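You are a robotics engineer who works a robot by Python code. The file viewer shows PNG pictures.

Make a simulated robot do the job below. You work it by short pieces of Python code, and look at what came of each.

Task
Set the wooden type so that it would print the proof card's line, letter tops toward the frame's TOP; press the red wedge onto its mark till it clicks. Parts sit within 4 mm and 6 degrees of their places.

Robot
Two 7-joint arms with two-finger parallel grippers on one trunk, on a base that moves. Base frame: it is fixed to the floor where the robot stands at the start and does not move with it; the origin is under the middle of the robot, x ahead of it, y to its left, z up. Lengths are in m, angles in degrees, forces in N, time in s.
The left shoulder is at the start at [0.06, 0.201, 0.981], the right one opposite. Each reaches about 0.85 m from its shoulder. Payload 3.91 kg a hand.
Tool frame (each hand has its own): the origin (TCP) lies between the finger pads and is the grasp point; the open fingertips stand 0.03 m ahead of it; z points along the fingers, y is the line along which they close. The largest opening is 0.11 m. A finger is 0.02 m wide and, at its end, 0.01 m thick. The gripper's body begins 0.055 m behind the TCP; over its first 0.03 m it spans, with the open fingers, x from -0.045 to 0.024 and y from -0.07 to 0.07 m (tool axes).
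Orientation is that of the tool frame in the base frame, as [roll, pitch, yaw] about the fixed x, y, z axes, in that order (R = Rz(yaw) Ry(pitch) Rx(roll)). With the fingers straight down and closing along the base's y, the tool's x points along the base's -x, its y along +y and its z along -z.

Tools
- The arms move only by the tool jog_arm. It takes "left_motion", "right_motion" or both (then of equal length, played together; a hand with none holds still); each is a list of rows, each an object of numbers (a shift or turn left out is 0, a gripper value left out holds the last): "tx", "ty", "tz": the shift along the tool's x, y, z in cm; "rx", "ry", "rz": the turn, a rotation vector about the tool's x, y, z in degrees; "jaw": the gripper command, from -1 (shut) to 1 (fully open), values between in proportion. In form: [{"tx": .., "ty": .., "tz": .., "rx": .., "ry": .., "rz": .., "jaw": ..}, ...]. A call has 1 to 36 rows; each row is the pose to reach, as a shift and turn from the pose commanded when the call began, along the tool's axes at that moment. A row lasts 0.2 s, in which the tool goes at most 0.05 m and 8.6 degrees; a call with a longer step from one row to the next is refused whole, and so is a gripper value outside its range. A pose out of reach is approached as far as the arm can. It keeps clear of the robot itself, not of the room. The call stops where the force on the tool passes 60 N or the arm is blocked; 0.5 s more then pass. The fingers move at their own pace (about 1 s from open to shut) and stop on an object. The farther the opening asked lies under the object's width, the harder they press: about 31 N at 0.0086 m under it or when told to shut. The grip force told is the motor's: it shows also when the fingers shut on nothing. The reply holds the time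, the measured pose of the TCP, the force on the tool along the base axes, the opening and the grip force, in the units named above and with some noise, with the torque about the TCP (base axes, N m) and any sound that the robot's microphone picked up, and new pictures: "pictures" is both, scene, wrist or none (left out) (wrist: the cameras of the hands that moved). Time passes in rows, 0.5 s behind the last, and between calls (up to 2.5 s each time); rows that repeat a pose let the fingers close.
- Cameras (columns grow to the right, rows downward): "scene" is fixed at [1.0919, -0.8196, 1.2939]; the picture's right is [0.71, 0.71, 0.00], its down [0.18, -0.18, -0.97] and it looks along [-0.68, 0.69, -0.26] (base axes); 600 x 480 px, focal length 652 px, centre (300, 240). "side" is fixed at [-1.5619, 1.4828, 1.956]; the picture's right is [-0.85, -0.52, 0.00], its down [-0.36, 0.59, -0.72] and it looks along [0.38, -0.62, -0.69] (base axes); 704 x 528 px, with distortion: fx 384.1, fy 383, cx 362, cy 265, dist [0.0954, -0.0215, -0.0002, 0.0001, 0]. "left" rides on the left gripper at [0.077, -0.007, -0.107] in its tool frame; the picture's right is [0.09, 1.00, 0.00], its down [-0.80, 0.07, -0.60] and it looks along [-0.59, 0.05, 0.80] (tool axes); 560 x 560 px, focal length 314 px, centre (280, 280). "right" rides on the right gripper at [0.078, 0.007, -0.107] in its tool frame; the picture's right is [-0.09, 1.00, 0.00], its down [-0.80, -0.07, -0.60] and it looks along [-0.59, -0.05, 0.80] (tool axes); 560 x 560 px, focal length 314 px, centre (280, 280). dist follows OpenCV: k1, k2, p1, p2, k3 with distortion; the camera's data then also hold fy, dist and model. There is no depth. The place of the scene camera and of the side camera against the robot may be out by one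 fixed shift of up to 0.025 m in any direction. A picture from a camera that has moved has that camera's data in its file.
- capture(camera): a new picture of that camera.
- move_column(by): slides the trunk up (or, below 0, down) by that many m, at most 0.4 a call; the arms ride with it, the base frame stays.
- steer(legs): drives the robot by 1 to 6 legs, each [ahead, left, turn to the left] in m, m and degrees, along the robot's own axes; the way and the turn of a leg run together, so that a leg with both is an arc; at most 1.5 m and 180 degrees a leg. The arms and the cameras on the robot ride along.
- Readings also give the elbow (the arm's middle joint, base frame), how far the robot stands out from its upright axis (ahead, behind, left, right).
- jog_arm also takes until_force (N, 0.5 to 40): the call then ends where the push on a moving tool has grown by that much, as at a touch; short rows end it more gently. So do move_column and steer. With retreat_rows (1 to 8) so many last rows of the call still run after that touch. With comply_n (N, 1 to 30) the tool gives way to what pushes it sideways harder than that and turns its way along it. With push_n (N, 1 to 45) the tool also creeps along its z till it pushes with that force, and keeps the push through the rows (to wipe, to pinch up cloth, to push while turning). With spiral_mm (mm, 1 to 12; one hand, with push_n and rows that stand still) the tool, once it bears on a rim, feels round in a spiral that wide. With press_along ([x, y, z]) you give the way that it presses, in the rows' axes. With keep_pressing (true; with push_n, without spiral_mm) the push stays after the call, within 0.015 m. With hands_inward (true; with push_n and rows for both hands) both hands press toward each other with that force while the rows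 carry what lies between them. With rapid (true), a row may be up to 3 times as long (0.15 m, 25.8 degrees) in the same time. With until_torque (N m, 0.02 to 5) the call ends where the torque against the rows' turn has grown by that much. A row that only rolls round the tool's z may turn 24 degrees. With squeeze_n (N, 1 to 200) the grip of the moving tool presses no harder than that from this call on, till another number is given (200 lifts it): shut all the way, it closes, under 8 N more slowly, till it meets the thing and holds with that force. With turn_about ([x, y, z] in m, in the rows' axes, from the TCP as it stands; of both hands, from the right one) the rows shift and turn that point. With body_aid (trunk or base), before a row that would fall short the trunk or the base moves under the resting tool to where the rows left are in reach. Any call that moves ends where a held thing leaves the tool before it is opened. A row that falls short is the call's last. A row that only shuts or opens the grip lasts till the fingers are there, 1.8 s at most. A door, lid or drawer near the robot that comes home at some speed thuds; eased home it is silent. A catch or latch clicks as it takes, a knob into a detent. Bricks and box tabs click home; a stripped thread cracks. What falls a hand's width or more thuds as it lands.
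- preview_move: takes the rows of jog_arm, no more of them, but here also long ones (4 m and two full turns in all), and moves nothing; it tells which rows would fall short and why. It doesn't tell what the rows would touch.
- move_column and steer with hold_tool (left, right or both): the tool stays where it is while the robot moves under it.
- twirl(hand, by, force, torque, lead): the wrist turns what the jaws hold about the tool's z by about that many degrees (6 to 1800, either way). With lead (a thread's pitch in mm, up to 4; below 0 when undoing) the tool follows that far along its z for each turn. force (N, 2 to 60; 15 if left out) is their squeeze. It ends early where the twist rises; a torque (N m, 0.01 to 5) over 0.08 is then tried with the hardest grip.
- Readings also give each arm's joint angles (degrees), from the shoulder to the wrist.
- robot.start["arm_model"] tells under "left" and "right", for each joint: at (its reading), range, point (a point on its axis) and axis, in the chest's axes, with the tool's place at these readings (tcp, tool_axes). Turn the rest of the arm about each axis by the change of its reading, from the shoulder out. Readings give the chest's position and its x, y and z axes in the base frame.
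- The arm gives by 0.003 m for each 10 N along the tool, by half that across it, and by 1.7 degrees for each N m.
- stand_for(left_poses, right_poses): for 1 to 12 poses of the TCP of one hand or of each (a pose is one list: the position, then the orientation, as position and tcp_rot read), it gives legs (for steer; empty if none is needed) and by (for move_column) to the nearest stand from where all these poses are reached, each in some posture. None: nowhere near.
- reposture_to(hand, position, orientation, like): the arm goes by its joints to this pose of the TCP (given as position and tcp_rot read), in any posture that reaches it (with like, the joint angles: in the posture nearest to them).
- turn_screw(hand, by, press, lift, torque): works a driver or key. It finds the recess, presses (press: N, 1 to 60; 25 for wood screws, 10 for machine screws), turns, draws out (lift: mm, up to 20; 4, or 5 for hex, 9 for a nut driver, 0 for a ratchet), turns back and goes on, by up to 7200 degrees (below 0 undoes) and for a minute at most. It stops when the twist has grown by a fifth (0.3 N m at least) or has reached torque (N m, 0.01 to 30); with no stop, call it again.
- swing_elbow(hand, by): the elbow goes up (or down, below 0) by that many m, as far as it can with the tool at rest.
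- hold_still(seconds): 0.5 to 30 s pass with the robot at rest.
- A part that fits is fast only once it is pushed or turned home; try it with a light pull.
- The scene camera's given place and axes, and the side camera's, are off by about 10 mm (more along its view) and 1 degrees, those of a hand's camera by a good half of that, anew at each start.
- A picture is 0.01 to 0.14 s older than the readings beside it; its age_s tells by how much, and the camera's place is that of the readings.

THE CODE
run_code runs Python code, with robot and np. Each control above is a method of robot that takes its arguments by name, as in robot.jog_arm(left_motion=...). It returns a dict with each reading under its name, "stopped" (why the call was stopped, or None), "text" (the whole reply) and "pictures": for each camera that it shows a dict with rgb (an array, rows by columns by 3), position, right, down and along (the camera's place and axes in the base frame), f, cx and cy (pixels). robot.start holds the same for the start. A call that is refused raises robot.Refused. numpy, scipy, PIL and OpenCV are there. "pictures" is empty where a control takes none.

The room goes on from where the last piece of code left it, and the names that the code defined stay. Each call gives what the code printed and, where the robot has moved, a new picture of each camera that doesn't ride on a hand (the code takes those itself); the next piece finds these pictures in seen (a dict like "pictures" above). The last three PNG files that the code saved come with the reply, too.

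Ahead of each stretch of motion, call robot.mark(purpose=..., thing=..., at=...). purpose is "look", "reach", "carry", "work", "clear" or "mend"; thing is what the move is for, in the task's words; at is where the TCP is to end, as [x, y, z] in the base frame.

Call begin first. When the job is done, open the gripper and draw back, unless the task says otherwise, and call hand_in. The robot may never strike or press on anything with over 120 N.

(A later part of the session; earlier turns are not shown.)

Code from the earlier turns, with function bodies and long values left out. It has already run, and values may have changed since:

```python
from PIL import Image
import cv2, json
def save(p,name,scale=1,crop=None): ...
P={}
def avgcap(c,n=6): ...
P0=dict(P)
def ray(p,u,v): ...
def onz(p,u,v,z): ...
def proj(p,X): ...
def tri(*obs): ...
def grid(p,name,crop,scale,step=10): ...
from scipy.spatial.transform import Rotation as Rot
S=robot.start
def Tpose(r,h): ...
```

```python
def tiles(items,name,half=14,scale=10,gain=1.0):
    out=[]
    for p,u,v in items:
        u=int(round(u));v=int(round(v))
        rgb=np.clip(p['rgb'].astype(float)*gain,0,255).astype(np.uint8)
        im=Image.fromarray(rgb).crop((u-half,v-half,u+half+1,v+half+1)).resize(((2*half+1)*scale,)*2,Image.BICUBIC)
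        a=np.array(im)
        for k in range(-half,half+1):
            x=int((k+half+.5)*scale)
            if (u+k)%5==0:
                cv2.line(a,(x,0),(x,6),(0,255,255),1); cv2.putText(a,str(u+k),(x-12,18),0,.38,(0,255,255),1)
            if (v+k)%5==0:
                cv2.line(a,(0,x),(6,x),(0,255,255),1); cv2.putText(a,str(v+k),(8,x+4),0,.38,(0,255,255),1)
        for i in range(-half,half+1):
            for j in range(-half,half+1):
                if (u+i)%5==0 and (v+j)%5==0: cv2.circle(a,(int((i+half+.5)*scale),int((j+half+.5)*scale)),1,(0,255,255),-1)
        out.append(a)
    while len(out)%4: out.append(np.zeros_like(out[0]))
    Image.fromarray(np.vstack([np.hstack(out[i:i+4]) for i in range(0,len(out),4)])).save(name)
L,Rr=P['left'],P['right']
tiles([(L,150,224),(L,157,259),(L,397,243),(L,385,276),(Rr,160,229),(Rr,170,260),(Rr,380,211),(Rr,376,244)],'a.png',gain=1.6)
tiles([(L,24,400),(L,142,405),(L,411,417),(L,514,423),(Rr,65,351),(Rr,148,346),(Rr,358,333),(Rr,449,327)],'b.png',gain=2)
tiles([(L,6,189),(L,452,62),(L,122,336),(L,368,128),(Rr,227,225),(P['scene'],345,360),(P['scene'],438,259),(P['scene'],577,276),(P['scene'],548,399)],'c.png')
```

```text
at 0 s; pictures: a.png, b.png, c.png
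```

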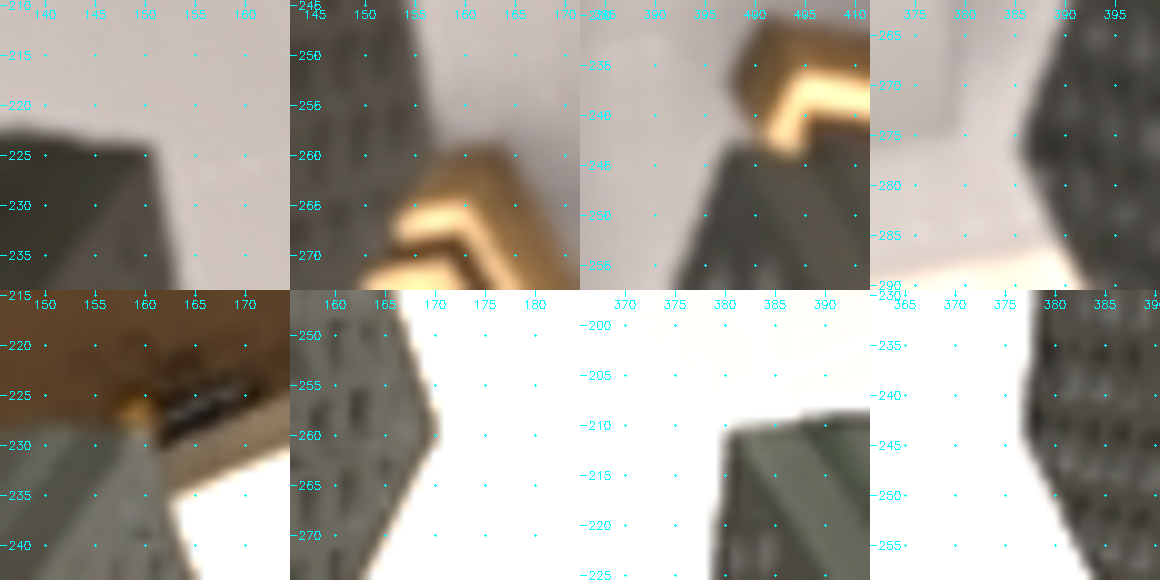

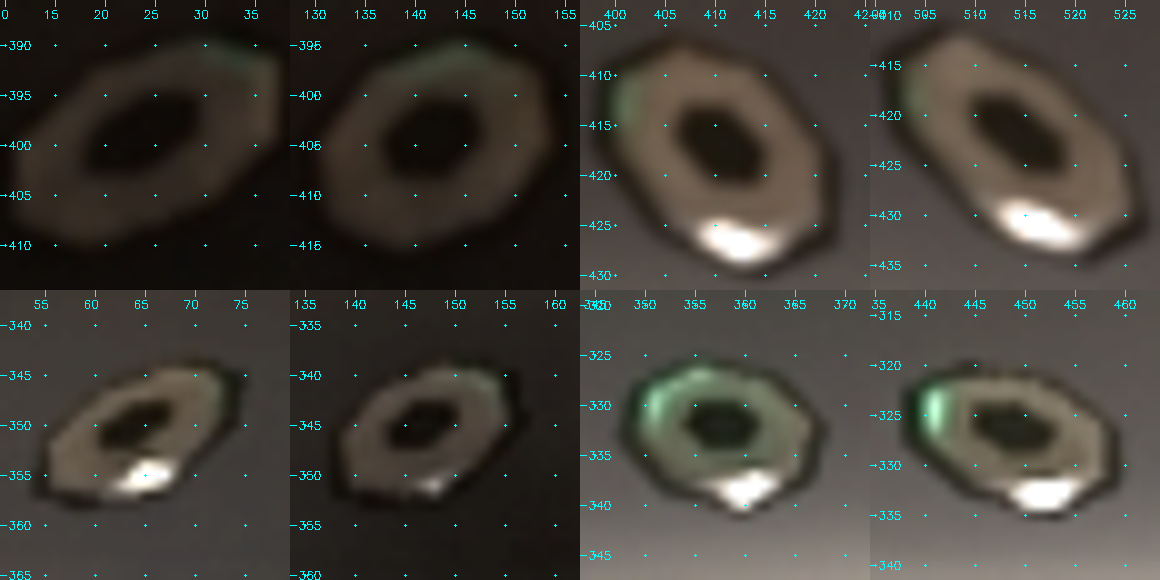

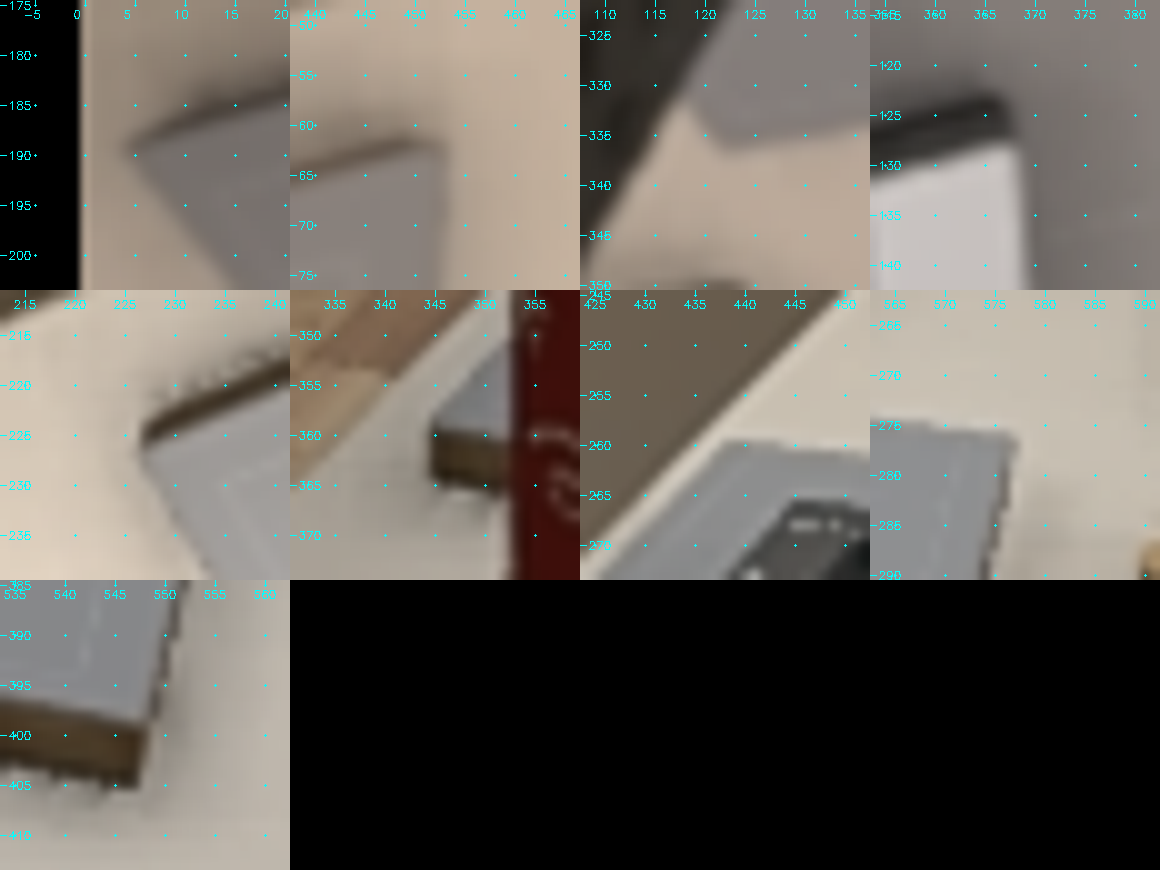

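```python
from scipy.optimize import least_squares
def nomcam(h):
    s=1 if h=='left' else -1
    # average nominal mount
    pos=np.array([0.0775,-0.007*s,-0.1067])
    r=np.array([.0894*s,.996,0.0003]);a=np.array([-.5929,.0535*s,.8036]);r/=np.linalg.norm(r);a-=r*(a@r);a/=np.linalg.norm(a)
    return pos,np.stack([r,np.cross(a,r),a],1)
def camM(p): 
    M=np.stack([p['right'],p['down'],p['along']],1);U,_,V=np.linalg.svd(M);return U@V
def corr(p,d):
    "apply mount correction d (dx,dy,dz in cam axes [m], rotvec in cam axes [rad], focal scale)"
    M=camM(p);M2=M@Rot.from_rotvec(d[3:6]).as_matrix()
    q=dict(p);q['position']=np.array(p['position'])+M@d[:3]
    q['right'],q['down'],q['along']=M2.T
    q['f']=p['f']*(1+d[6]);q['cx']=p['cx']-.5;q['cy']=p['cy']-.5
    return q
def toolcam(h):
    pos,M=nomcam(h);return dict(position=pos,right=M[:,0],down=M[:,1],along=M[:,2],f=314.3,cx=280.,cy=280.)
VIEWS={'L0':('left',P0['left']),'R0':('right',P0['right']),'S0':('scene',P0['scene'])}
sc=lambda x,y:(340+x/6-.5,250+y/6-.5)
OBS=[] # view,obj,level,u,v
def add(view,obj,lev,*pts):
    for u,v in pts: OBS.append((view,obj,lev,u,v))
add('L0','J','t',(50.75,223.25),(79.5,227),(82,239.75),(53.6,235.5));add('L0','J','b',(57.6,217.9),(85.1,221.6),(87.4,232.6))
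add('R0','J','t',(274.1,253.9),(303.5,253.9),(302.7,266.7),(275.1,266.7));add('R0','J','b',(275.1,247.1),(302.3,247.1))
add('L0','Z','t',(280.3,237.8),(297.5,234.3),(302.8,256.7),(286.2,260.3));add('L0','Z','b',(280.7,232.2),(296.5,228.7))
add('R0','Z','t',(526.5,232.9),(548.7,225.5),(547.5,249.1),(527.1,255.7));add('R0','Z','b',(518.1,226.1),(538.5,219.1),(517.7,247.1))
add('L0','N','t',(279.5,292.3),(300.4,285.1),(306.8,297.5),(285.9,305));add('L0','N','b',(279.5,286.2),(299.8,279.3))
add('R0','N','t',(504.7,294.5),(533.9,282.9),(537.1,295.1),(510.1,306.3));add('R0','N','b',(498.9,287.5),(525.5,275.9))
add('L0','F','t',(160.1,264.3),(171.4,284.3),(158.9,287));add('L0','F','b',(163.5,258.6),(174.1,277))
add('R0','F','t',(363.7,285.9),(379.1,281.1),(385.3,300.9),(370.7,305.3));add('R0','F','b',(361.7,279.1),(375.7,274.7))
add('L0','L','t',(209.7,237),(236.2,243.2),(233.4,255.7),(207.5,249.7));add('L0','L','b',(212,231.5),(236.7,237.5))
add('R0','L','t',(471.1,246.7),(465.5,259.7));add('R0','L','b',(464.7,239.7),(437.9,237.1))
a8=lambda x,y:(40+x/8-.5,200+y/8-.5); a9=lambda x,y:(200+x/9-.5,200+y/9-.5); a7=lambda x,y:(290+x/7-.5,110+y/7-.5)
add('L0','E','t',a8(1115,465),a8(1240,457),a8(1286,627),a8(1165,634));add('L0','E','b',a8(1145,413),a8(1257,410),a8(1301,570))
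add('L0','G','t',a8(1062,805),a8(1181,715),a8(1279,795),a8(1158,884));add('L0','G','b',a8(1203,664),a8(1294,742))
add('L0','C','t',a9(452,812),a9(588,783),a9(646,942),a9(515,970));add('L0','C','b',a9(463,750),a9(592,725))
add('L0','*','t',a7(848,633),a7(1047,640),a7(995,797),a7(804,792));add('L0','*','b',a7(822,600),a7(997,602),a7(781,748))
add('L0','I','t',a7(803,882),a7(975,910),a7(950,970));add('L0','I','b',a7(781,843),a7(940,873),a7(756,895))
add('S0','J','b',sc(335,640),sc(432,602));add('S0','J','t',sc(336,584),sc(433,541),sc(286,560))
add('S0','F','b',sc(745,553),sc(882,574));add('S0','F','t',sc(747,497),sc(885,513),sc(902,480))
add('S0','G','b',sc(1010,584),sc(1108,585),sc(974,521));add('S0','G','t',sc(1012,524),sc(1111,521),sc(975,464))
add('S0','C','b',sc(1117,421),sc(1252,440));add('S0','C','t',sc(1120,367),sc(1257,382))
add('S0','Z','b',sc(889,307),sc(1007,322));add('S0','Z','t',sc(890,255),sc(1010,268))
add('S0','*','b',sc(1033,148));add('S0','*','t',sc(948,92),sc(1034,106),sc(1073,84))
add('S0','I','t',sc(1098,120),sc(1186,101));
add('S0','L','b',sc(740,395),sc(877,381));add('S0','L','t',sc(742,342),sc(879,330))
add('L0','mat','t',(4.5,189.7),(453.2,62.2),(121.5,336.7));add('R0','mat','t',(226.5,226.3))
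add('S0','mat','t',(344.3,359.3),(437.8,259.3),(577.3,276.2),(548.3,398.8))
add('L0','fo','t',a7(102,247),a7(551,127),a7(630,1155),a7(290,1220))
add('L0','fi','t',a7(232,329),a7(448,271),a7(535,1100),a7(365,1138))
TOOL=[('left','tip',1,-1,151,224),('left','tip',-1,-1,157,259.5),('left','tip',1,1,397.3,242.5),('left','tip',-1,1,385,276.5),
('right','tip',1,-1,160.5,228),('right','tip',-1,-1,170.7,260),('right','tip',1,1,380,210.3),('right','tip',-1,1,376.3,244),
('left','s2',0,-1,23.7,399.2),('left','s1',0,-1,141.6,404.3),('left','s1',0,1,410.6,416.8),('left','s2',0,1,514.2,422.2),
('right','s2',0,-1,64,349.9),('right','s1',0,-1,146.7,345),('right','s1',0,1,357.6,332),('right','s2',0,1,448.7,326.3)]
PAR={};PRI={}
def par(k,v,s=None):
    PAR[k]=np.atleast_1d(np.array(v,float))
    if s is not None: PRI[k]=(PAR[k].copy(),np.atleast_1d(np.array(s,float)))
for h in['left','right']: par(h,np.zeros(7),[.006,.006,.009,.012,.012,.012,.003])
par('scene',np.zeros(7),[.018,.018,.025,.018,.018,.018,.003])
par('tip',[.01,.055,.03],[.001,.0005,.001]);par('scr',[.024,.025,.045,-.06],[.005,.02,.02,.02])
par('zm',.81);par('bh',.02);par('bl',.04);par('fh',.015,.01)
def rectinit(obj,z):
    pts=np.array([onz(P0['left'],u,v,z)[:2] for vw,o,l,u,v in OBS if vw=='L0' and o==obj and l=='t'])
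    e=[pts[1]-pts[0],pts[2]-pts[1]];n=[np.linalg.norm(x) for x in e];i=int(np.argmax(n))
    if obj=='mat':
        e=[pts[1]-pts[0],pts[2]-pts[0]];n=[np.linalg.norm(x) for x in e];i=0;c=(pts[1]+pts[2])/2
    else: c=(pts[0]+pts[2])/2
    return [c[0],c[1],np.arctan2(e[i][1],e[i][0]),n[1-i],n[i]]
BL=['J','I','N','G','L','E','*','F','C','Z']
for o in BL: par(o,rectinit(o,.83)[:4])
for o in ['mat','fo','fi']: par(o,rectinit(o,.82))
def corners(Q,o,lev):
    q=Q[o];zm=Q['zm'][0]
    if o in BL: l=Q['bl'][0];z=zm+(Q['bh'][0] if lev=='t' else 0)
    elif o=='mat': l=q[4];z=zm
    else: l=q[4];z=zm+(Q['fh'][0] if lev=='t' else 0)
    a=np.array([np.cos(q[2]),np.sin(q[2]),0]);b=np.array([-a[1],a[0],0]);c=np.array([q[0],q[1],z])
    return np.array([c+a*l/2*i+b*q[3]/2*j for i,j in[(1,1),(1,-1),(-1,-1),(-1,1)]])
def getcam(Q,vw):
    h,p=VIEWS[vw];d=Q[h].copy()
    q=corr(p,d)
    if 'v'+vw in Q:
        e=Q['v'+vw];q=corr(q,np.r_[e,0]);q['cx']+=.5;q['cy']+=.5
    return q
def resid(Q,detail=False):
    out=[];cams={vw:getcam(Q,vw) for vw in VIEWS};det=[]
    for vw,o,l,u,v in OBS:
        e=proj(cams[vw],corners(Q,o,l))-[u,v];e=e[np.argmin((e**2).sum(1))];out+=list(e/.6);det.append((vw,o,l,np.round(e,1)))
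    tc={h:corr(toolcam(h),Q[h]) for h in['left','right']}
    for h,k,sx,sy,u,v in TOOL:
        X=Q['tip']*[sx,sy,1] if k=='tip' else [Q['scr'][0],Q['scr'][1 if k=='s1' else 2]*sy,Q['scr'][3]]
        e=proj(tc[h],X)-[u,v];out+=list(e/.6);det.append((h,k,sx,sy,np.round(e,1)))
    for k,(m,s) in PRI.items(): out+=list((Q[k]-m)/s)
    return det if detail else np.array(out)
def solve(keys=None,fun=None,loss='soft_l1'):
    fun=fun or resid
    keys=keys or list(PAR);n=np.cumsum([0]+[len(PAR[k]) for k in keys])
    def un(x):
        Q=dict(PAR)
        for i,k in enumerate(keys):Q[k]=x[n[i]:n[i+1]]
        return Q
    r=least_squares(lambda x:fun(un(x)),np.concatenate([PAR[k] for k in keys]),x_scale=.01,loss=loss,f_scale=2,max_nfev=60)
    PAR.update(un(r.x));sd=np.sqrt(np.diag(np.linalg.pinv(r.jac.T@r.jac)))
    return r.cost,{k:sd[n[i]:n[i+1]] for i,k in enumerate(keys)}
# scene: start with the mat only
allobs=OBS;OBS=[o for o in allobs if o[0]!='S0' or o[1]=='mat'];solve();OBS=allobs
c,sd=solve();print(c)
np.set_printoptions(precision=4,suppress=True,linewidth=160)
for k in PAR:print(k,PAR[k],sd[k])
print([d for d in resid(PAR,True) if np.abs(d[-1]).max()>1.2])
```

```text
62.911899620718835
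left [ 0.0023 -0.0062  0.0101 -0.0027 -0.0006  0.0031  0.001 ] [0.0002 0.0008 0.0015 0.0037 0.0017 0.0012 0.0023]
right [ 0.0046  0.0052 -0.0055  0.0106  0.0021 -0.002  -0.0008] [0.0004 0.0009 0.0017 0.0042 0.0024 0.0013 0.0025]
scene [-0.0011  0.0028  0.0254 -0.0072 -0.0066  0.0127 -0.0002] [0.0032 0.0034 0.0074 0.0021 0.0024 0.0027 0.003 ]
tip [0.0095 0.055  0.0299] [0.0001 0.0005 0.001 ]
scr [ 0.0228  0.0249  0.0453 -0.0628] [0.001  0.0005 0.0009 0.0014]
zm [0.8106] [0.0026]
bh [0.0192] [0.0003]
bl [0.0399] [0.0003]
fh [0.015] [0.01]
J [0.4709 0.0278 1.4882 0.0205] [0.0019 0.0008 0.0119 0.0006]
I [0.443  0.5544 1.4732 0.0135] [0.0018 0.0016 0.0194 0.0008]
N [0.5648 0.3803 2.0903 0.029 ] [0.0023 0.0009 0.0143 0.0009]
G [0.5906 0.1939 2.3263 0.0278] [0.0024 0.0007 0.0155 0.0007]
L [0.4771 0.2592 1.3937 0.0218] [0.0019 0.0006 0.0145 0.0007]
E [0.5218 0.2065 0.1525 0.0246] [0.0021 0.0006 0.0179 0.0008]
* [0.3942 0.547  1.6416 0.0342] [0.0016 0.0015 0.0132 0.0007]
F [0.5427 0.1552 0.3373 0.023 ] [0.0022 0.0006 0.0131 0.0006]
C [0.5734 0.3245 0.3422 0.0269] [0.0023 0.0008 0.0191 0.0009]
Z [0.4691 0.3675 0.3365 0.0262] [0.0019 0.0008 0.0107 0.0005]
mat [0.47   0.2886 1.9045 0.3185 0.6166] [0.0019 0.0008 0.0018 0.0017 0.0026]
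fo [0.4149 0.443  0.3331 0.0813 0.2311] [0.0049 0.0029 0.004  0.0021 0.0056]
fi [0.4146 0.4431 0.3335 0.0402 0.1903] [0.0049 0.0029 0.0048 0.0013 0.0047]
[('R0', 'Z', 'b', array([0.4, 1.8])), ('L0', '*', 'b', array([1.7, 0.1])), ('S0', '*', 'b', array([-0.6,  1.4])), ('S0', 'L', 'b', array([-0.1,  1.5])), ('L0', 'mat', 't', array([0.2, 1.3]))]
at 0 s; pictures: none, as the robot has not moved
```

```python
def ortho(q,z,c,half,ang=0,ppm=3000):
    # top view centred on c; picture up = direction ang (base), right = ang-90deg
    hx,hy=half if hasattr(half,'__len__') else (half,half)
    W,H=int(2*hx*ppm),int(2*hy*ppm)
    up=np.array([np.cos(ang),np.sin(ang),0]);rt=np.array([np.sin(ang),-np.cos(ang),0])
    jj,ii=np.meshgrid(np.arange(W),np.arange(H))
    X=np.array([c[0],c[1],z])+((jj-W/2+.5)/ppm)[...,None]*rt-((ii-H/2+.5)/ppm)[...,None]*up
    uv=proj(q,X).astype(np.float32)
    return cv2.remap(q['rgb'],uv[...,0],uv[...,1],cv2.INTER_CUBIC)
zt=PAR['zm'][0]+PAR['bh'][0]
FA=PAR['fi'][2]
qL=getcam(PAR,'L0');qR=getcam(PAR,'R0')
Image.fromarray(ortho(qL,zt,(.47,.29),(.33,.18),FA,2200)).save('a.png')
Image.fromarray(ortho(qL,zt,(.44,.44),(.18,.17),FA-np.pi/2,3200)).save('b.png')
Image.fromarray(ortho(qR,zt-.0,(.5,.08),(.09,.07),FA,7000)).save('c.png')
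print(sum(PAR[k][3] for k in 'JINGLE*'))
```

```text
0.17141158402970932
at 0 s; pictures: a.png, b.png, c.png
```

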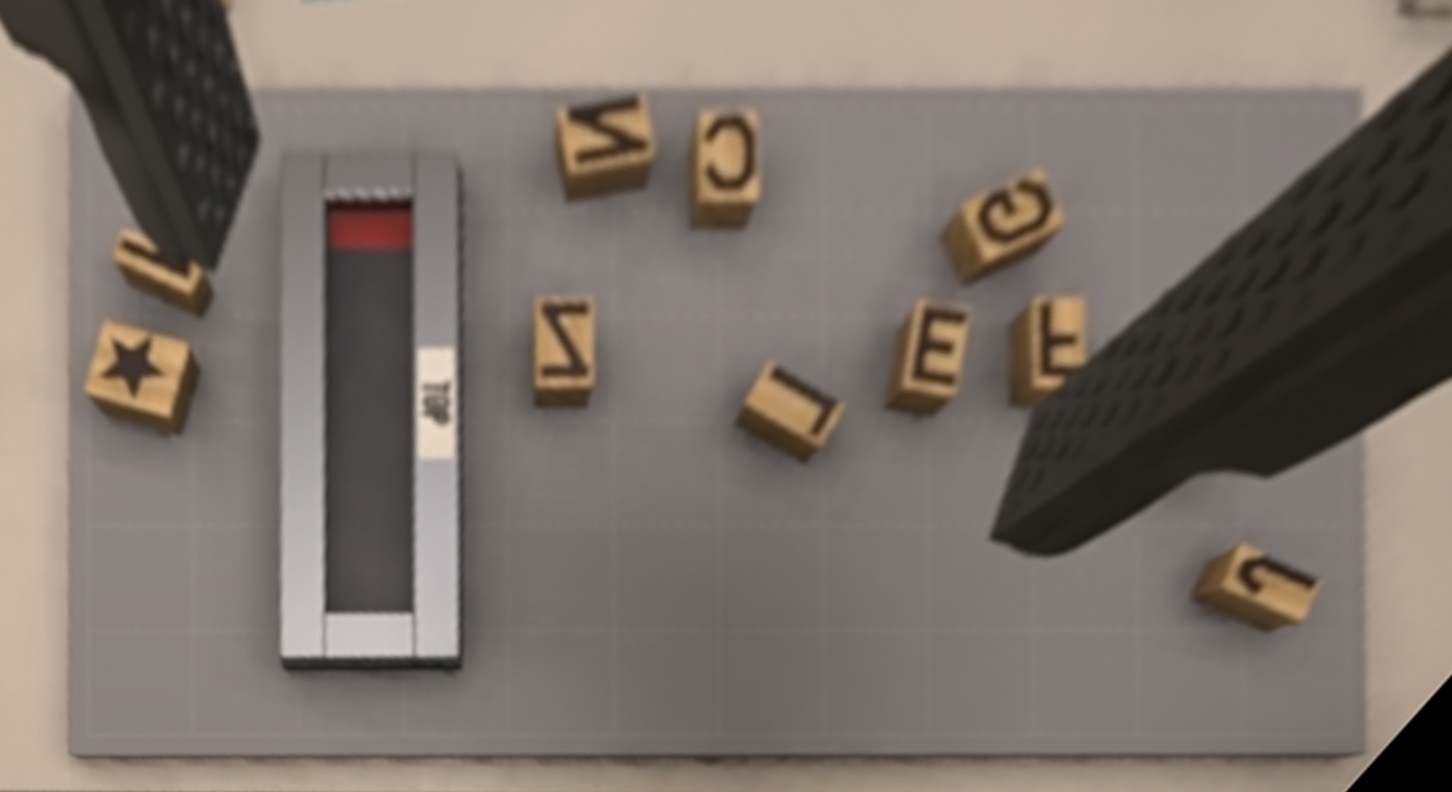

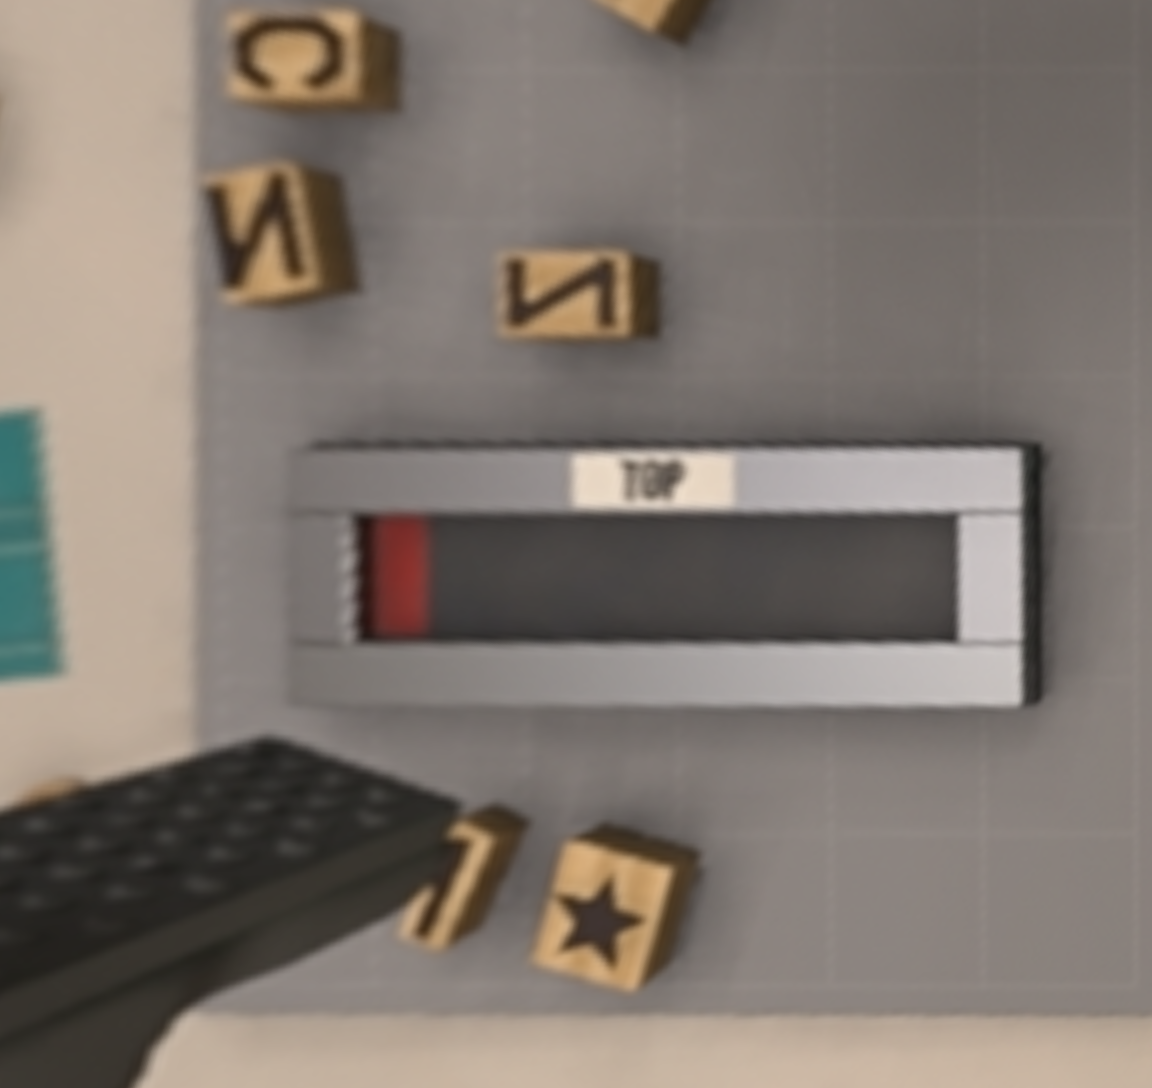

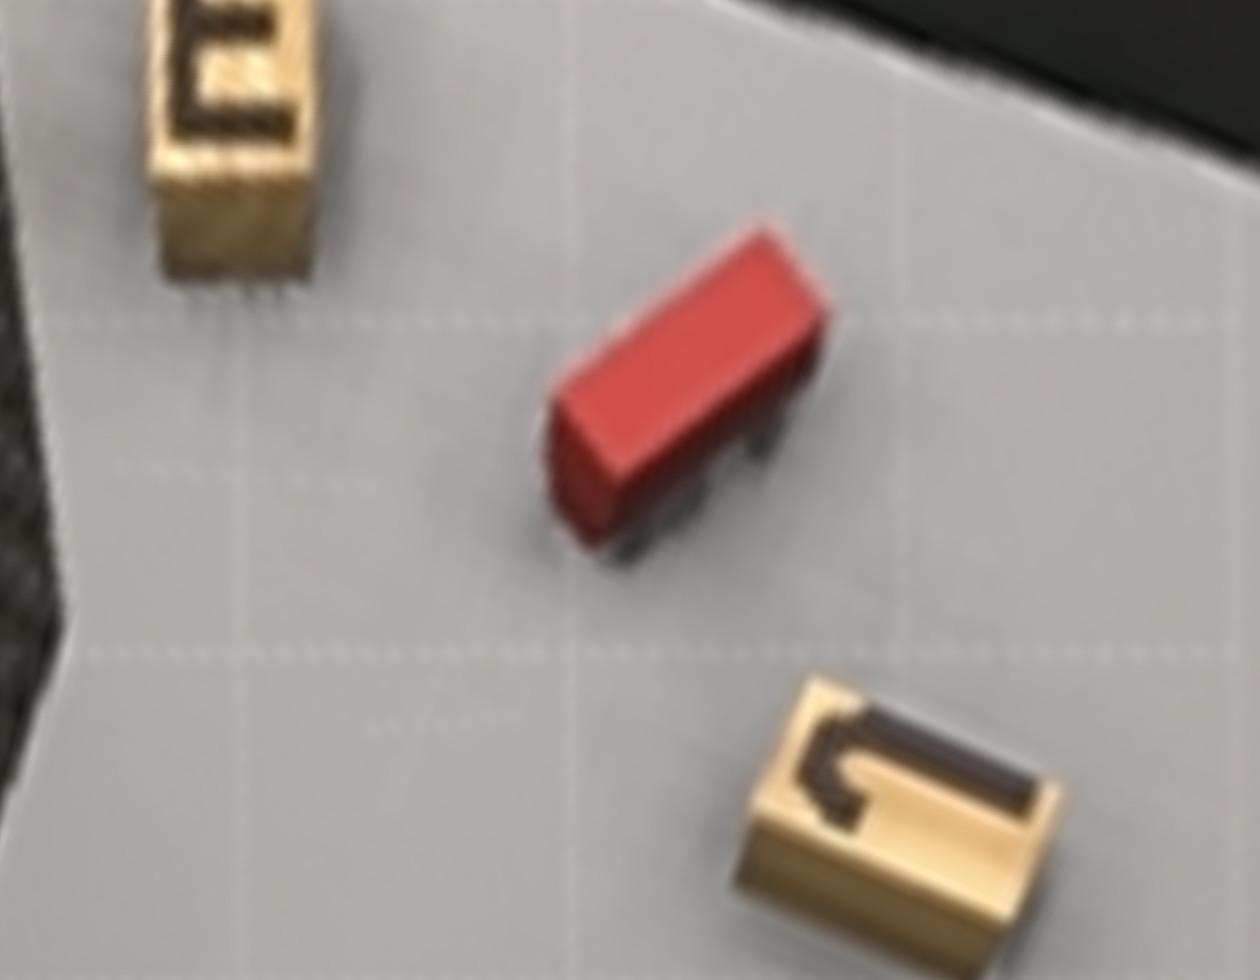

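```python
grid(P0['scene'],'a.png',(428,258,490,296),22,5)
grid(P0['scene'],'b.png',(505,262,560,304),22,5)
a=Image.fromarray(P0['scene']['rgb']).crop((425,328,458,362)).resize((660,680),Image.BICUBIC)
b=Image.fromarray(P0['right']['rgb']).crop((308,264,341,298)).resize((660,680),Image.BICUBIC)
Image.fromarray(np.hstack([np.array(a),np.array(b)])).save('c.png')
qS=getcam(PAR,'S0')
print(proj(qS,corners(PAR,'fo','t')),proj(qS,corners(PAR,'fo','b')),proj(qS,corners(PAR,'fi','t')))
for uv in [(499,150),(484,237),(535,222)]: print(onz(qL,*uv,.803))
```

```text
[[551.8555 279.6334]
 [547.796  291.3425]
 [436.2134 277.0151]
 [445.2346 266.7427]] [[551.249  286.221 ]
 [547.1696 298.2423]
 [435.9348 283.4821]
 [444.9455 272.9343]] [[540.587  281.1908]
 [538.3409 286.9033]
 [447.5547 275.4385]
 [451.817  270.3089]]
[0.3081 0.634  0.803 ]
[0.4388 0.677  0.803 ]
[0.4063 0.7438 0.803 ]
at 0 s; pictures: a.png, b.png, c.png
```

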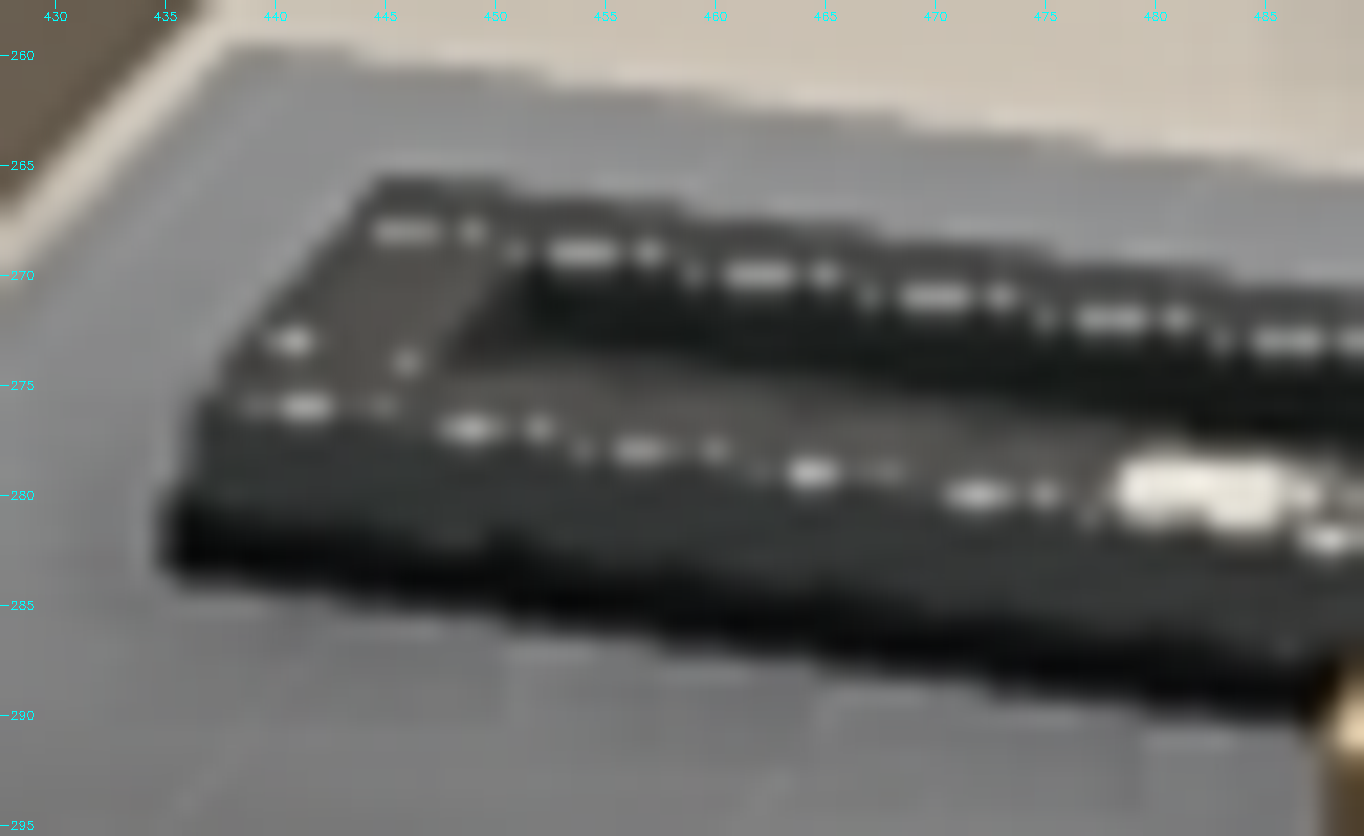

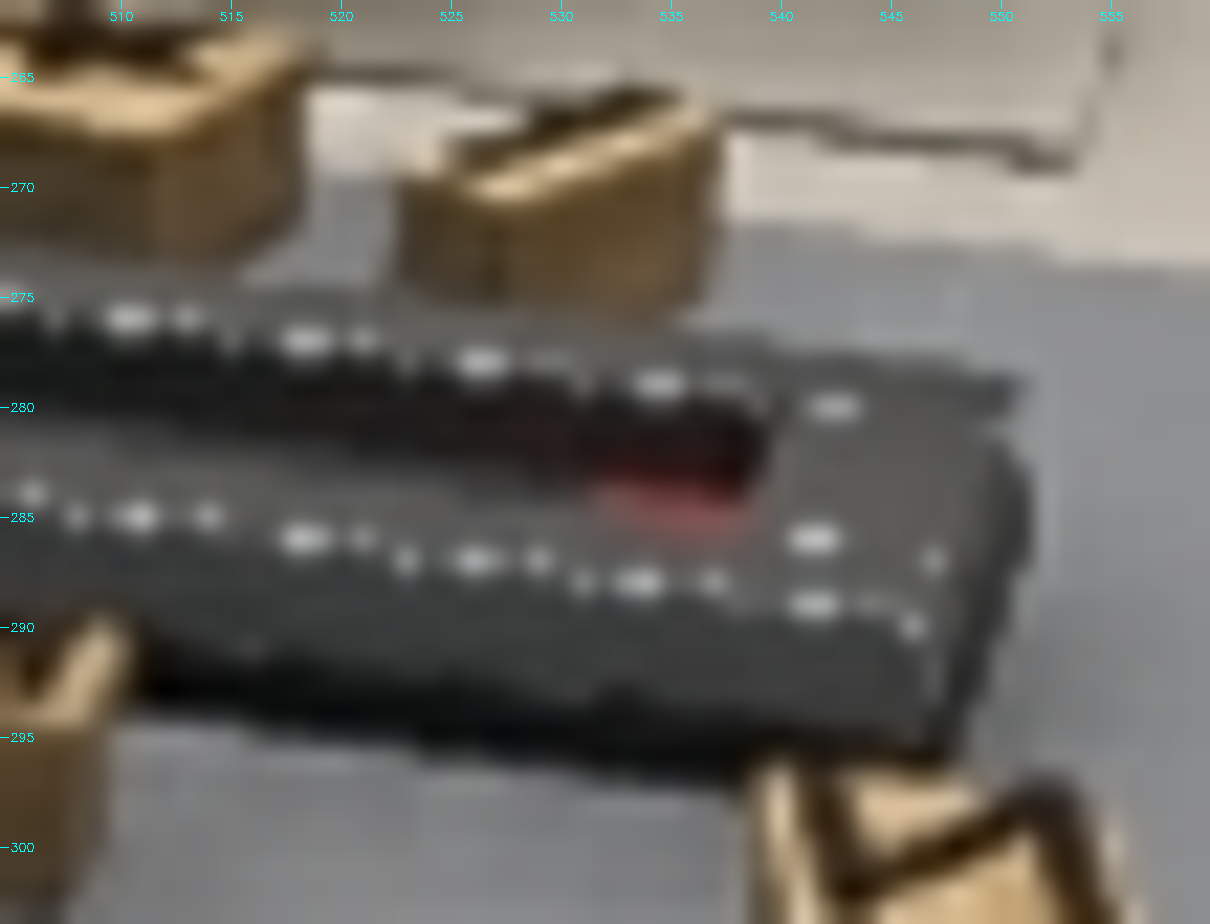

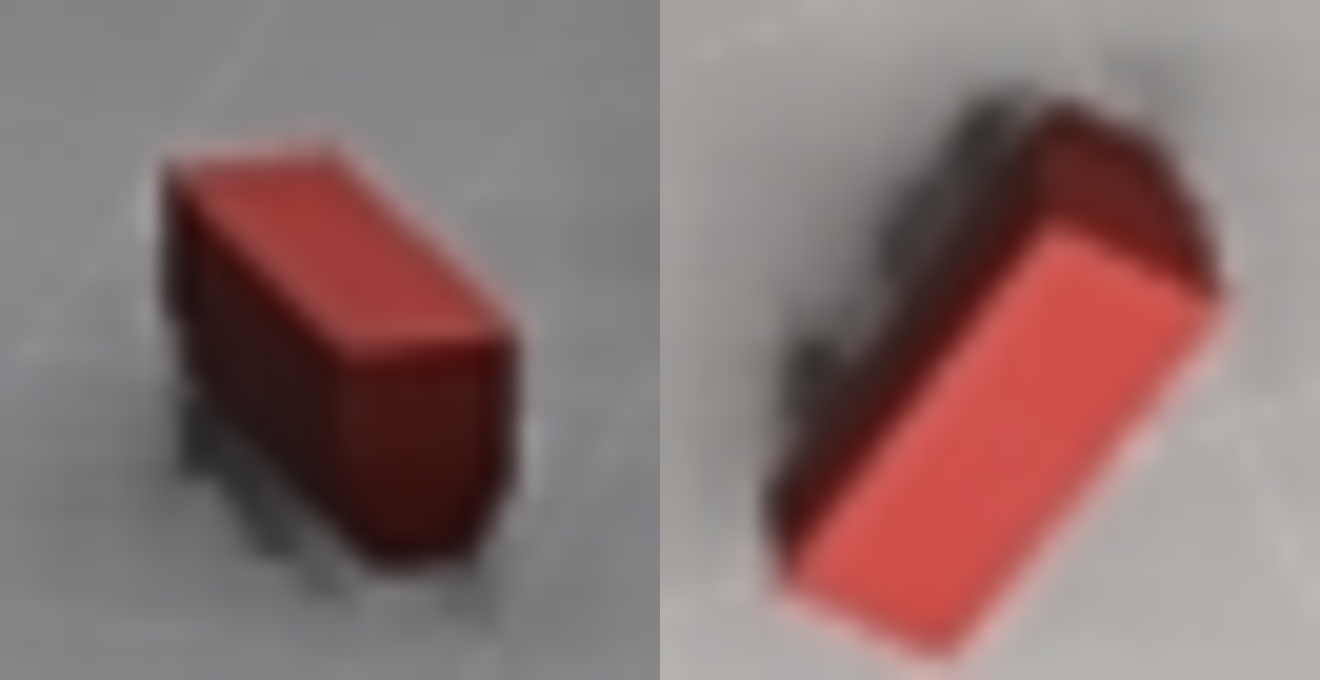

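```python
R0=np.diag([-1.,1,-1])
def Ry(yaw): return Rot.from_euler('z',yaw,degrees=True).as_matrix()@R0
def yawof(R): return np.degrees(np.arctan2(-R[0,1],R[1,1]))
def rows_from(p0,R0_,poses,jaws=None):
    rows=[]
    for i,(p,R) in enumerate(poses):
        t=R0_.T@(np.array(p)-p0)*100;r=Rot.from_matrix(R0_.T@R).as_rotvec(degrees=True)
        d=dict(tx=t[0],ty=t[1],tz=t[2],rx=r[0],ry=r[1],rz=r[2]);d={k:round(float(v),4) for k,v in d.items()}
        if jaws is not None and jaws[i] is not None: d['jaw']=float(jaws[i])
        rows.append(d)
    return rows
pL,RL=Tpose(S,'left')
seq=[((.471,.028,.90),-4.7),((.471,.028,.853),-4.7),((.335,.415,.90),19.1),((.335,.415,.86),19.1)]
r=robot.preview_move(left_motion=rows_from(pL,RL,[(p,Ry(y)) for p,y in seq]));print(r['text']);print(r.keys())
seq=[((.522,.206,.90),-81.3),((.522,.206,.853),-81.3),((.45,.455,.90),19.1),((.443,.554,.853),-5),((.565,.38,.853),30),((.59,.194,.853),43),((.477,.259,.9),100),((.477,.259,.853),169.9)]
r=robot.preview_move(left_motion=rows_from(pL,RL,[(p,Ry(y)) for p,y in seq]));print(r['text'])
seq=[((.477,.259,.853),-10),((.42,.44,.9),-80),((.42,.44,.86),-160.9)]
r=robot.preview_move(left_motion=rows_from(pL,RL,[(p,Ry(y)) for p,y in seq]));print(r['text'])
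AM=S['arm_model']
def fk(h,q,chest=np.array([0.001,0.0013,0.9819])):
    m=AM[h];Rr_=np.eye(3);t=np.zeros(3);pts=[]
    for i in range(7):
        pt=np.array(m['point'][i]);ax=np.array(m['axis'][i]);pts.append(Rr_@pt+t)
        Ri=Rot.from_rotvec(ax/np.linalg.norm(ax)*np.radians(q[i]-m['at'][i])).as_matrix()
        t=t+Rr_@(pt-Ri@pt);Rr_=Rr_@Ri
    return Rr_@np.array(m['tcp'])+t+chest,Rr_@np.array(m['tool_axes']).T,np.array(pts)+chest
def ik(h,p,R,q0):
    f=lambda q:np.r_[(fk(h,q)[0]-p)*1000,Rot.from_matrix(fk(h,q)[1]@R.T).as_rotvec(degrees=True)*3,(q-q0)*.02]
    return least_squares(f,q0).x
q=np.array(AM['left']['at'])
for p,y in [((.471,.028,.853),-4.7),((.335,.415,.86),19.1),((.477,.259,.853),-10),((.477,.259,.853),80),((.477,.259,.853),169.9)]:
    q=ik('left',np.array(p),Ry(y),q);print(p,y,q.round(0),fk('left',q)[2][[3,5]].round(3).tolist())
print(fk('right',AM['right']['at'])[2])
```

```text
every row is in reach
dict_keys(['stopped', 'text', 'every row is in reach', 'pictures'])
every row is in reach
every row is in reach
(0.471, 0.028, 0.853) -4.7 [-11.  47.  20.  92. -38.  59.  46.] [[0.301, 0.236, 1.217], [0.471, 0.028, 1.058]]
(0.335, 0.415, 0.86) 19.1 [ 31.  12.  -1. 113. -23.  46.   2.] [[0.12, 0.349, 1.281], [0.335, 0.415, 1.065]]
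(0.477, 0.259, 0.853) -10 [  9.  32.   7.  98. -30.  54.   6.] [[0.235, 0.326, 1.243], [0.477, 0.259, 1.058]]
(0.477, 0.259, 0.853) 80 [ -7.  32. -15.  98. -16.  50.  85.] [[0.239, 0.279, 1.259], [0.477, 0.259, 1.058]]
(0.477, 0.259, 0.853) 169.9 [-24.  37. -39.  98.   3.  49. 159.] [[0.246, 0.217, 1.264], [0.477, 0.259, 1.058]]
[[ 0.0603 -0.1454  0.8309]
 [ 0.0601 -0.2007  0.982 ]
 [ 0.0814 -0.2106  1.0807]
 [ 0.131  -0.2338  1.3109]
 [ 0.1872 -0.1514  1.3074]
 [ 0.3066  0.0239  1.3001]
 [ 0.3066  0.0239  1.2301]]
at 0 s; pictures: scene, side
```

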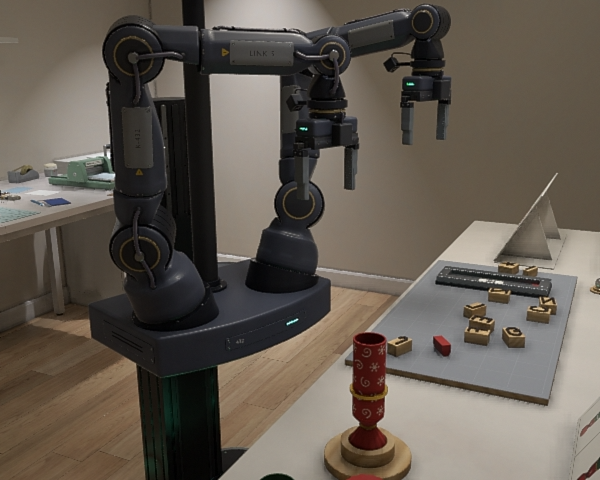

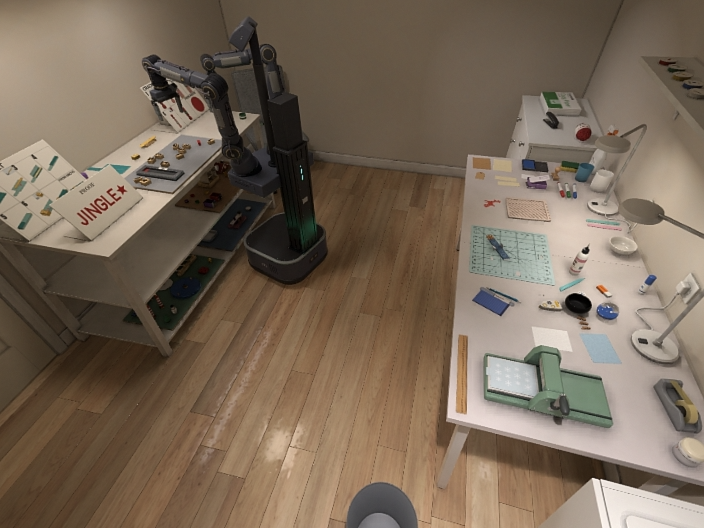

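```python
from scipy.spatial.transform import Slerp
CMD={h:Tpose(S,h) for h in['left','right']}
JAW={'left':.11,'right':.11}
jw=lambda w:float(np.clip(2*w/.11-1,-1,1))
def profile(n,ramp=.3):
    t=(np.arange(200*n)+.5)/(200*n);v=np.minimum(1,np.minimum(t,1-t)/ramp);v=v*v*(3-2*v)+.08;s=np.cumsum(v);s/=s[-1]
    return s[199::200]
def curve(pts,m=400):
    pts=np.array(pts,float);t=np.linspace(0,1,m)[:,None];from math import comb
    n=len(pts)-1
    return sum(comb(n,i)*(1-t)**(n-i)*t**i*pts[i] for i in range(n+1))
def plan(p0,R0_,p1,yaw1,ctrl=(),vmax=.042,wmax=7.8,n=None,yaw0=None,turn=(0,1),R1=None):
    C=curve([p0,*ctrl,p1]);d=np.r_[0,np.cumsum(np.linalg.norm(np.diff(C,axis=0),axis=1))];Ltot=d[-1]
    y0=yawof(R0_) if yaw0 is None else yaw0
    tilt0=Rot.from_matrix(Ry(y0).T@R0_).as_rotvec()
    tilt1=np.zeros(3) if R1 is None else Rot.from_matrix(Ry(yaw1).T@R1).as_rotvec()
    for k in ([n] if n else range(1,80)):
        s=profile(k)
        ps=np.stack([np.interp(s*Ltot,d,C[:,i]) for i in range(3)],1) if Ltot>1e-6 else np.tile(p1,(k,1))
        u=np.clip((s-turn[0])/(turn[1]-turn[0]),0,1);ys=y0+(yaw1-y0)*u
        if n or (np.linalg.norm(np.diff(np.vstack([p0,ps]),axis=0),axis=1).max()<=vmax and np.abs(np.diff(np.r_[y0,ys])).max()<=wmax): break
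    return [(p,Ry(y)@Rot.from_rotvec(tilt0*(1-w)+tilt1*w).as_matrix()) for p,y,w in zip(ps,ys,s)]
LOG=[]
def run(poses,jaws=None,right=None,show=True,**kw):
    args={'left_motion':rows_from(*CMD['left'],poses,jaws)}
    if right: args['right_motion']=rows_from(*CMD['right'],right)
    r=robot.jog_arm(**args,**kw);LOG.append(r)
    if r['stopped']: CMD['left']=Tpose(r,'left')
    else:
        CMD['left']=(np.array(poses[-1][0]),poses[-1][1])
        if right: CMD['right']=(np.array(right[-1][0]),right[-1][1])
    if show:
        print('stopped',r['stopped'],'| t',r['t'],'pos',r['left_position'],'rot',r['left_tcp_rot'],'F',r['left_force'],'T',r['left_wrist_torque'],'w',r['left_grip_width'],r['left_grip_force'],'q',r['left_joint angles'])
        print('  meas-cmd',np.round((np.array(r['left_position'])-poses[-1][0])*1000,1),[l for l in r['text'].split('\n') if not l.startswith(('left_','right_','t:','trunk','robot x','stands','chest'))])
    return r
tgt=np.array([.471,.028,.90])
path=plan(*CMD['left'],tgt,-4.7,ctrl=[(.42,.2,1.02),(.471,.04,.97)]);n=len(path)
rp=plan(*CMD['right'],np.array([.29,-.16,1.10]),0,n=9);rp=rp+[rp[-1]]*(n-9)
jaws=[jw(.11+(.056-.11)*min(1,(i+1)/(n-4))) for i in range(n)]
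print(n)
robot.mark(purpose='reach',thing='the J type block',at=[.471,.028,.853])
r=run(path,jaws,right=rp);print(r['text'])
V=avgcap('left',6);VIEWS['L1']=('left',V)
VR=avgcap('right',6);VIEWS['R1']=('right',VR)
save(V,'a.png',2);save(VR,'b.png',2)
```

```text
15
stopped None | t 4.2 pos [0.4696, 0.0251, 0.9018] rot [179.9, -0.3, 175.4] F [-0.8, 0.2, 0.3] T [0.03, 0.01, 0.0] w 0.0558 0.0 q [-0.5, 47.4, 41.1, 89.2, -47.8, 73.6, 52.8]
  meas-cmd [-1.4 -2.9  1.8] ["left joints allow a turn about the tool's z of: [240.0, -190.0]", "right joints allow a turn about the tool's z of: [140.0, -210.0]"]
t: 4.2
left_position: [0.4696, 0.0251, 0.9018]
left_tcp_rot: [179.9, -0.3, 175.4]
left_force: [-0.8, 0.2, 0.3]
left_wrist_torque: [0.03, 0.01, 0.0]
left_grip_width: 0.0558
left_grip_force: 0.0
left_joint angles: [-0.5, 47.4, 41.1, 89.2, -47.8, 73.6, 52.8]
left_elbow: [0.3105, 0.2804, 1.1976]
right_position: [0.2895, -0.1609, 1.0989]
right_tcp_rot: [-180.0, -0.1, -180.0]
right_force: [0.3, 0.9, 0.7]
right_wrist_torque: [-0.01, -0.02, 0.0]
right_grip_width: 0.11
right_grip_force: 0.0
right_joint angles: [-36.9, -6.2, -3.3, 104.7, -17.0, 92.9, 34.5]
right_elbow: [0.0311, -0.3356, 1.2894]
left joints allow a turn about the tool's z of: [240.0, -190.0]
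right joints allow a turn about the tool's z of: [140.0, -210.0]
trunk travel left (down, up): [-0.425, 0.165]
robot x, y, heading: [-0.0041, -0.0028, 0.2]
stands out: [0.522, 0.287, 0.353, 0.413]
chest position: [0.0011, 0.0004, 0.981]
chest axes: [[1.0, 0.0, -0.0014], [0.0, 1.0, 0.0003], [0.0014, -0.0003, 1.0]]
at 4 s; pictures: scene, side, a.png, b.png
```

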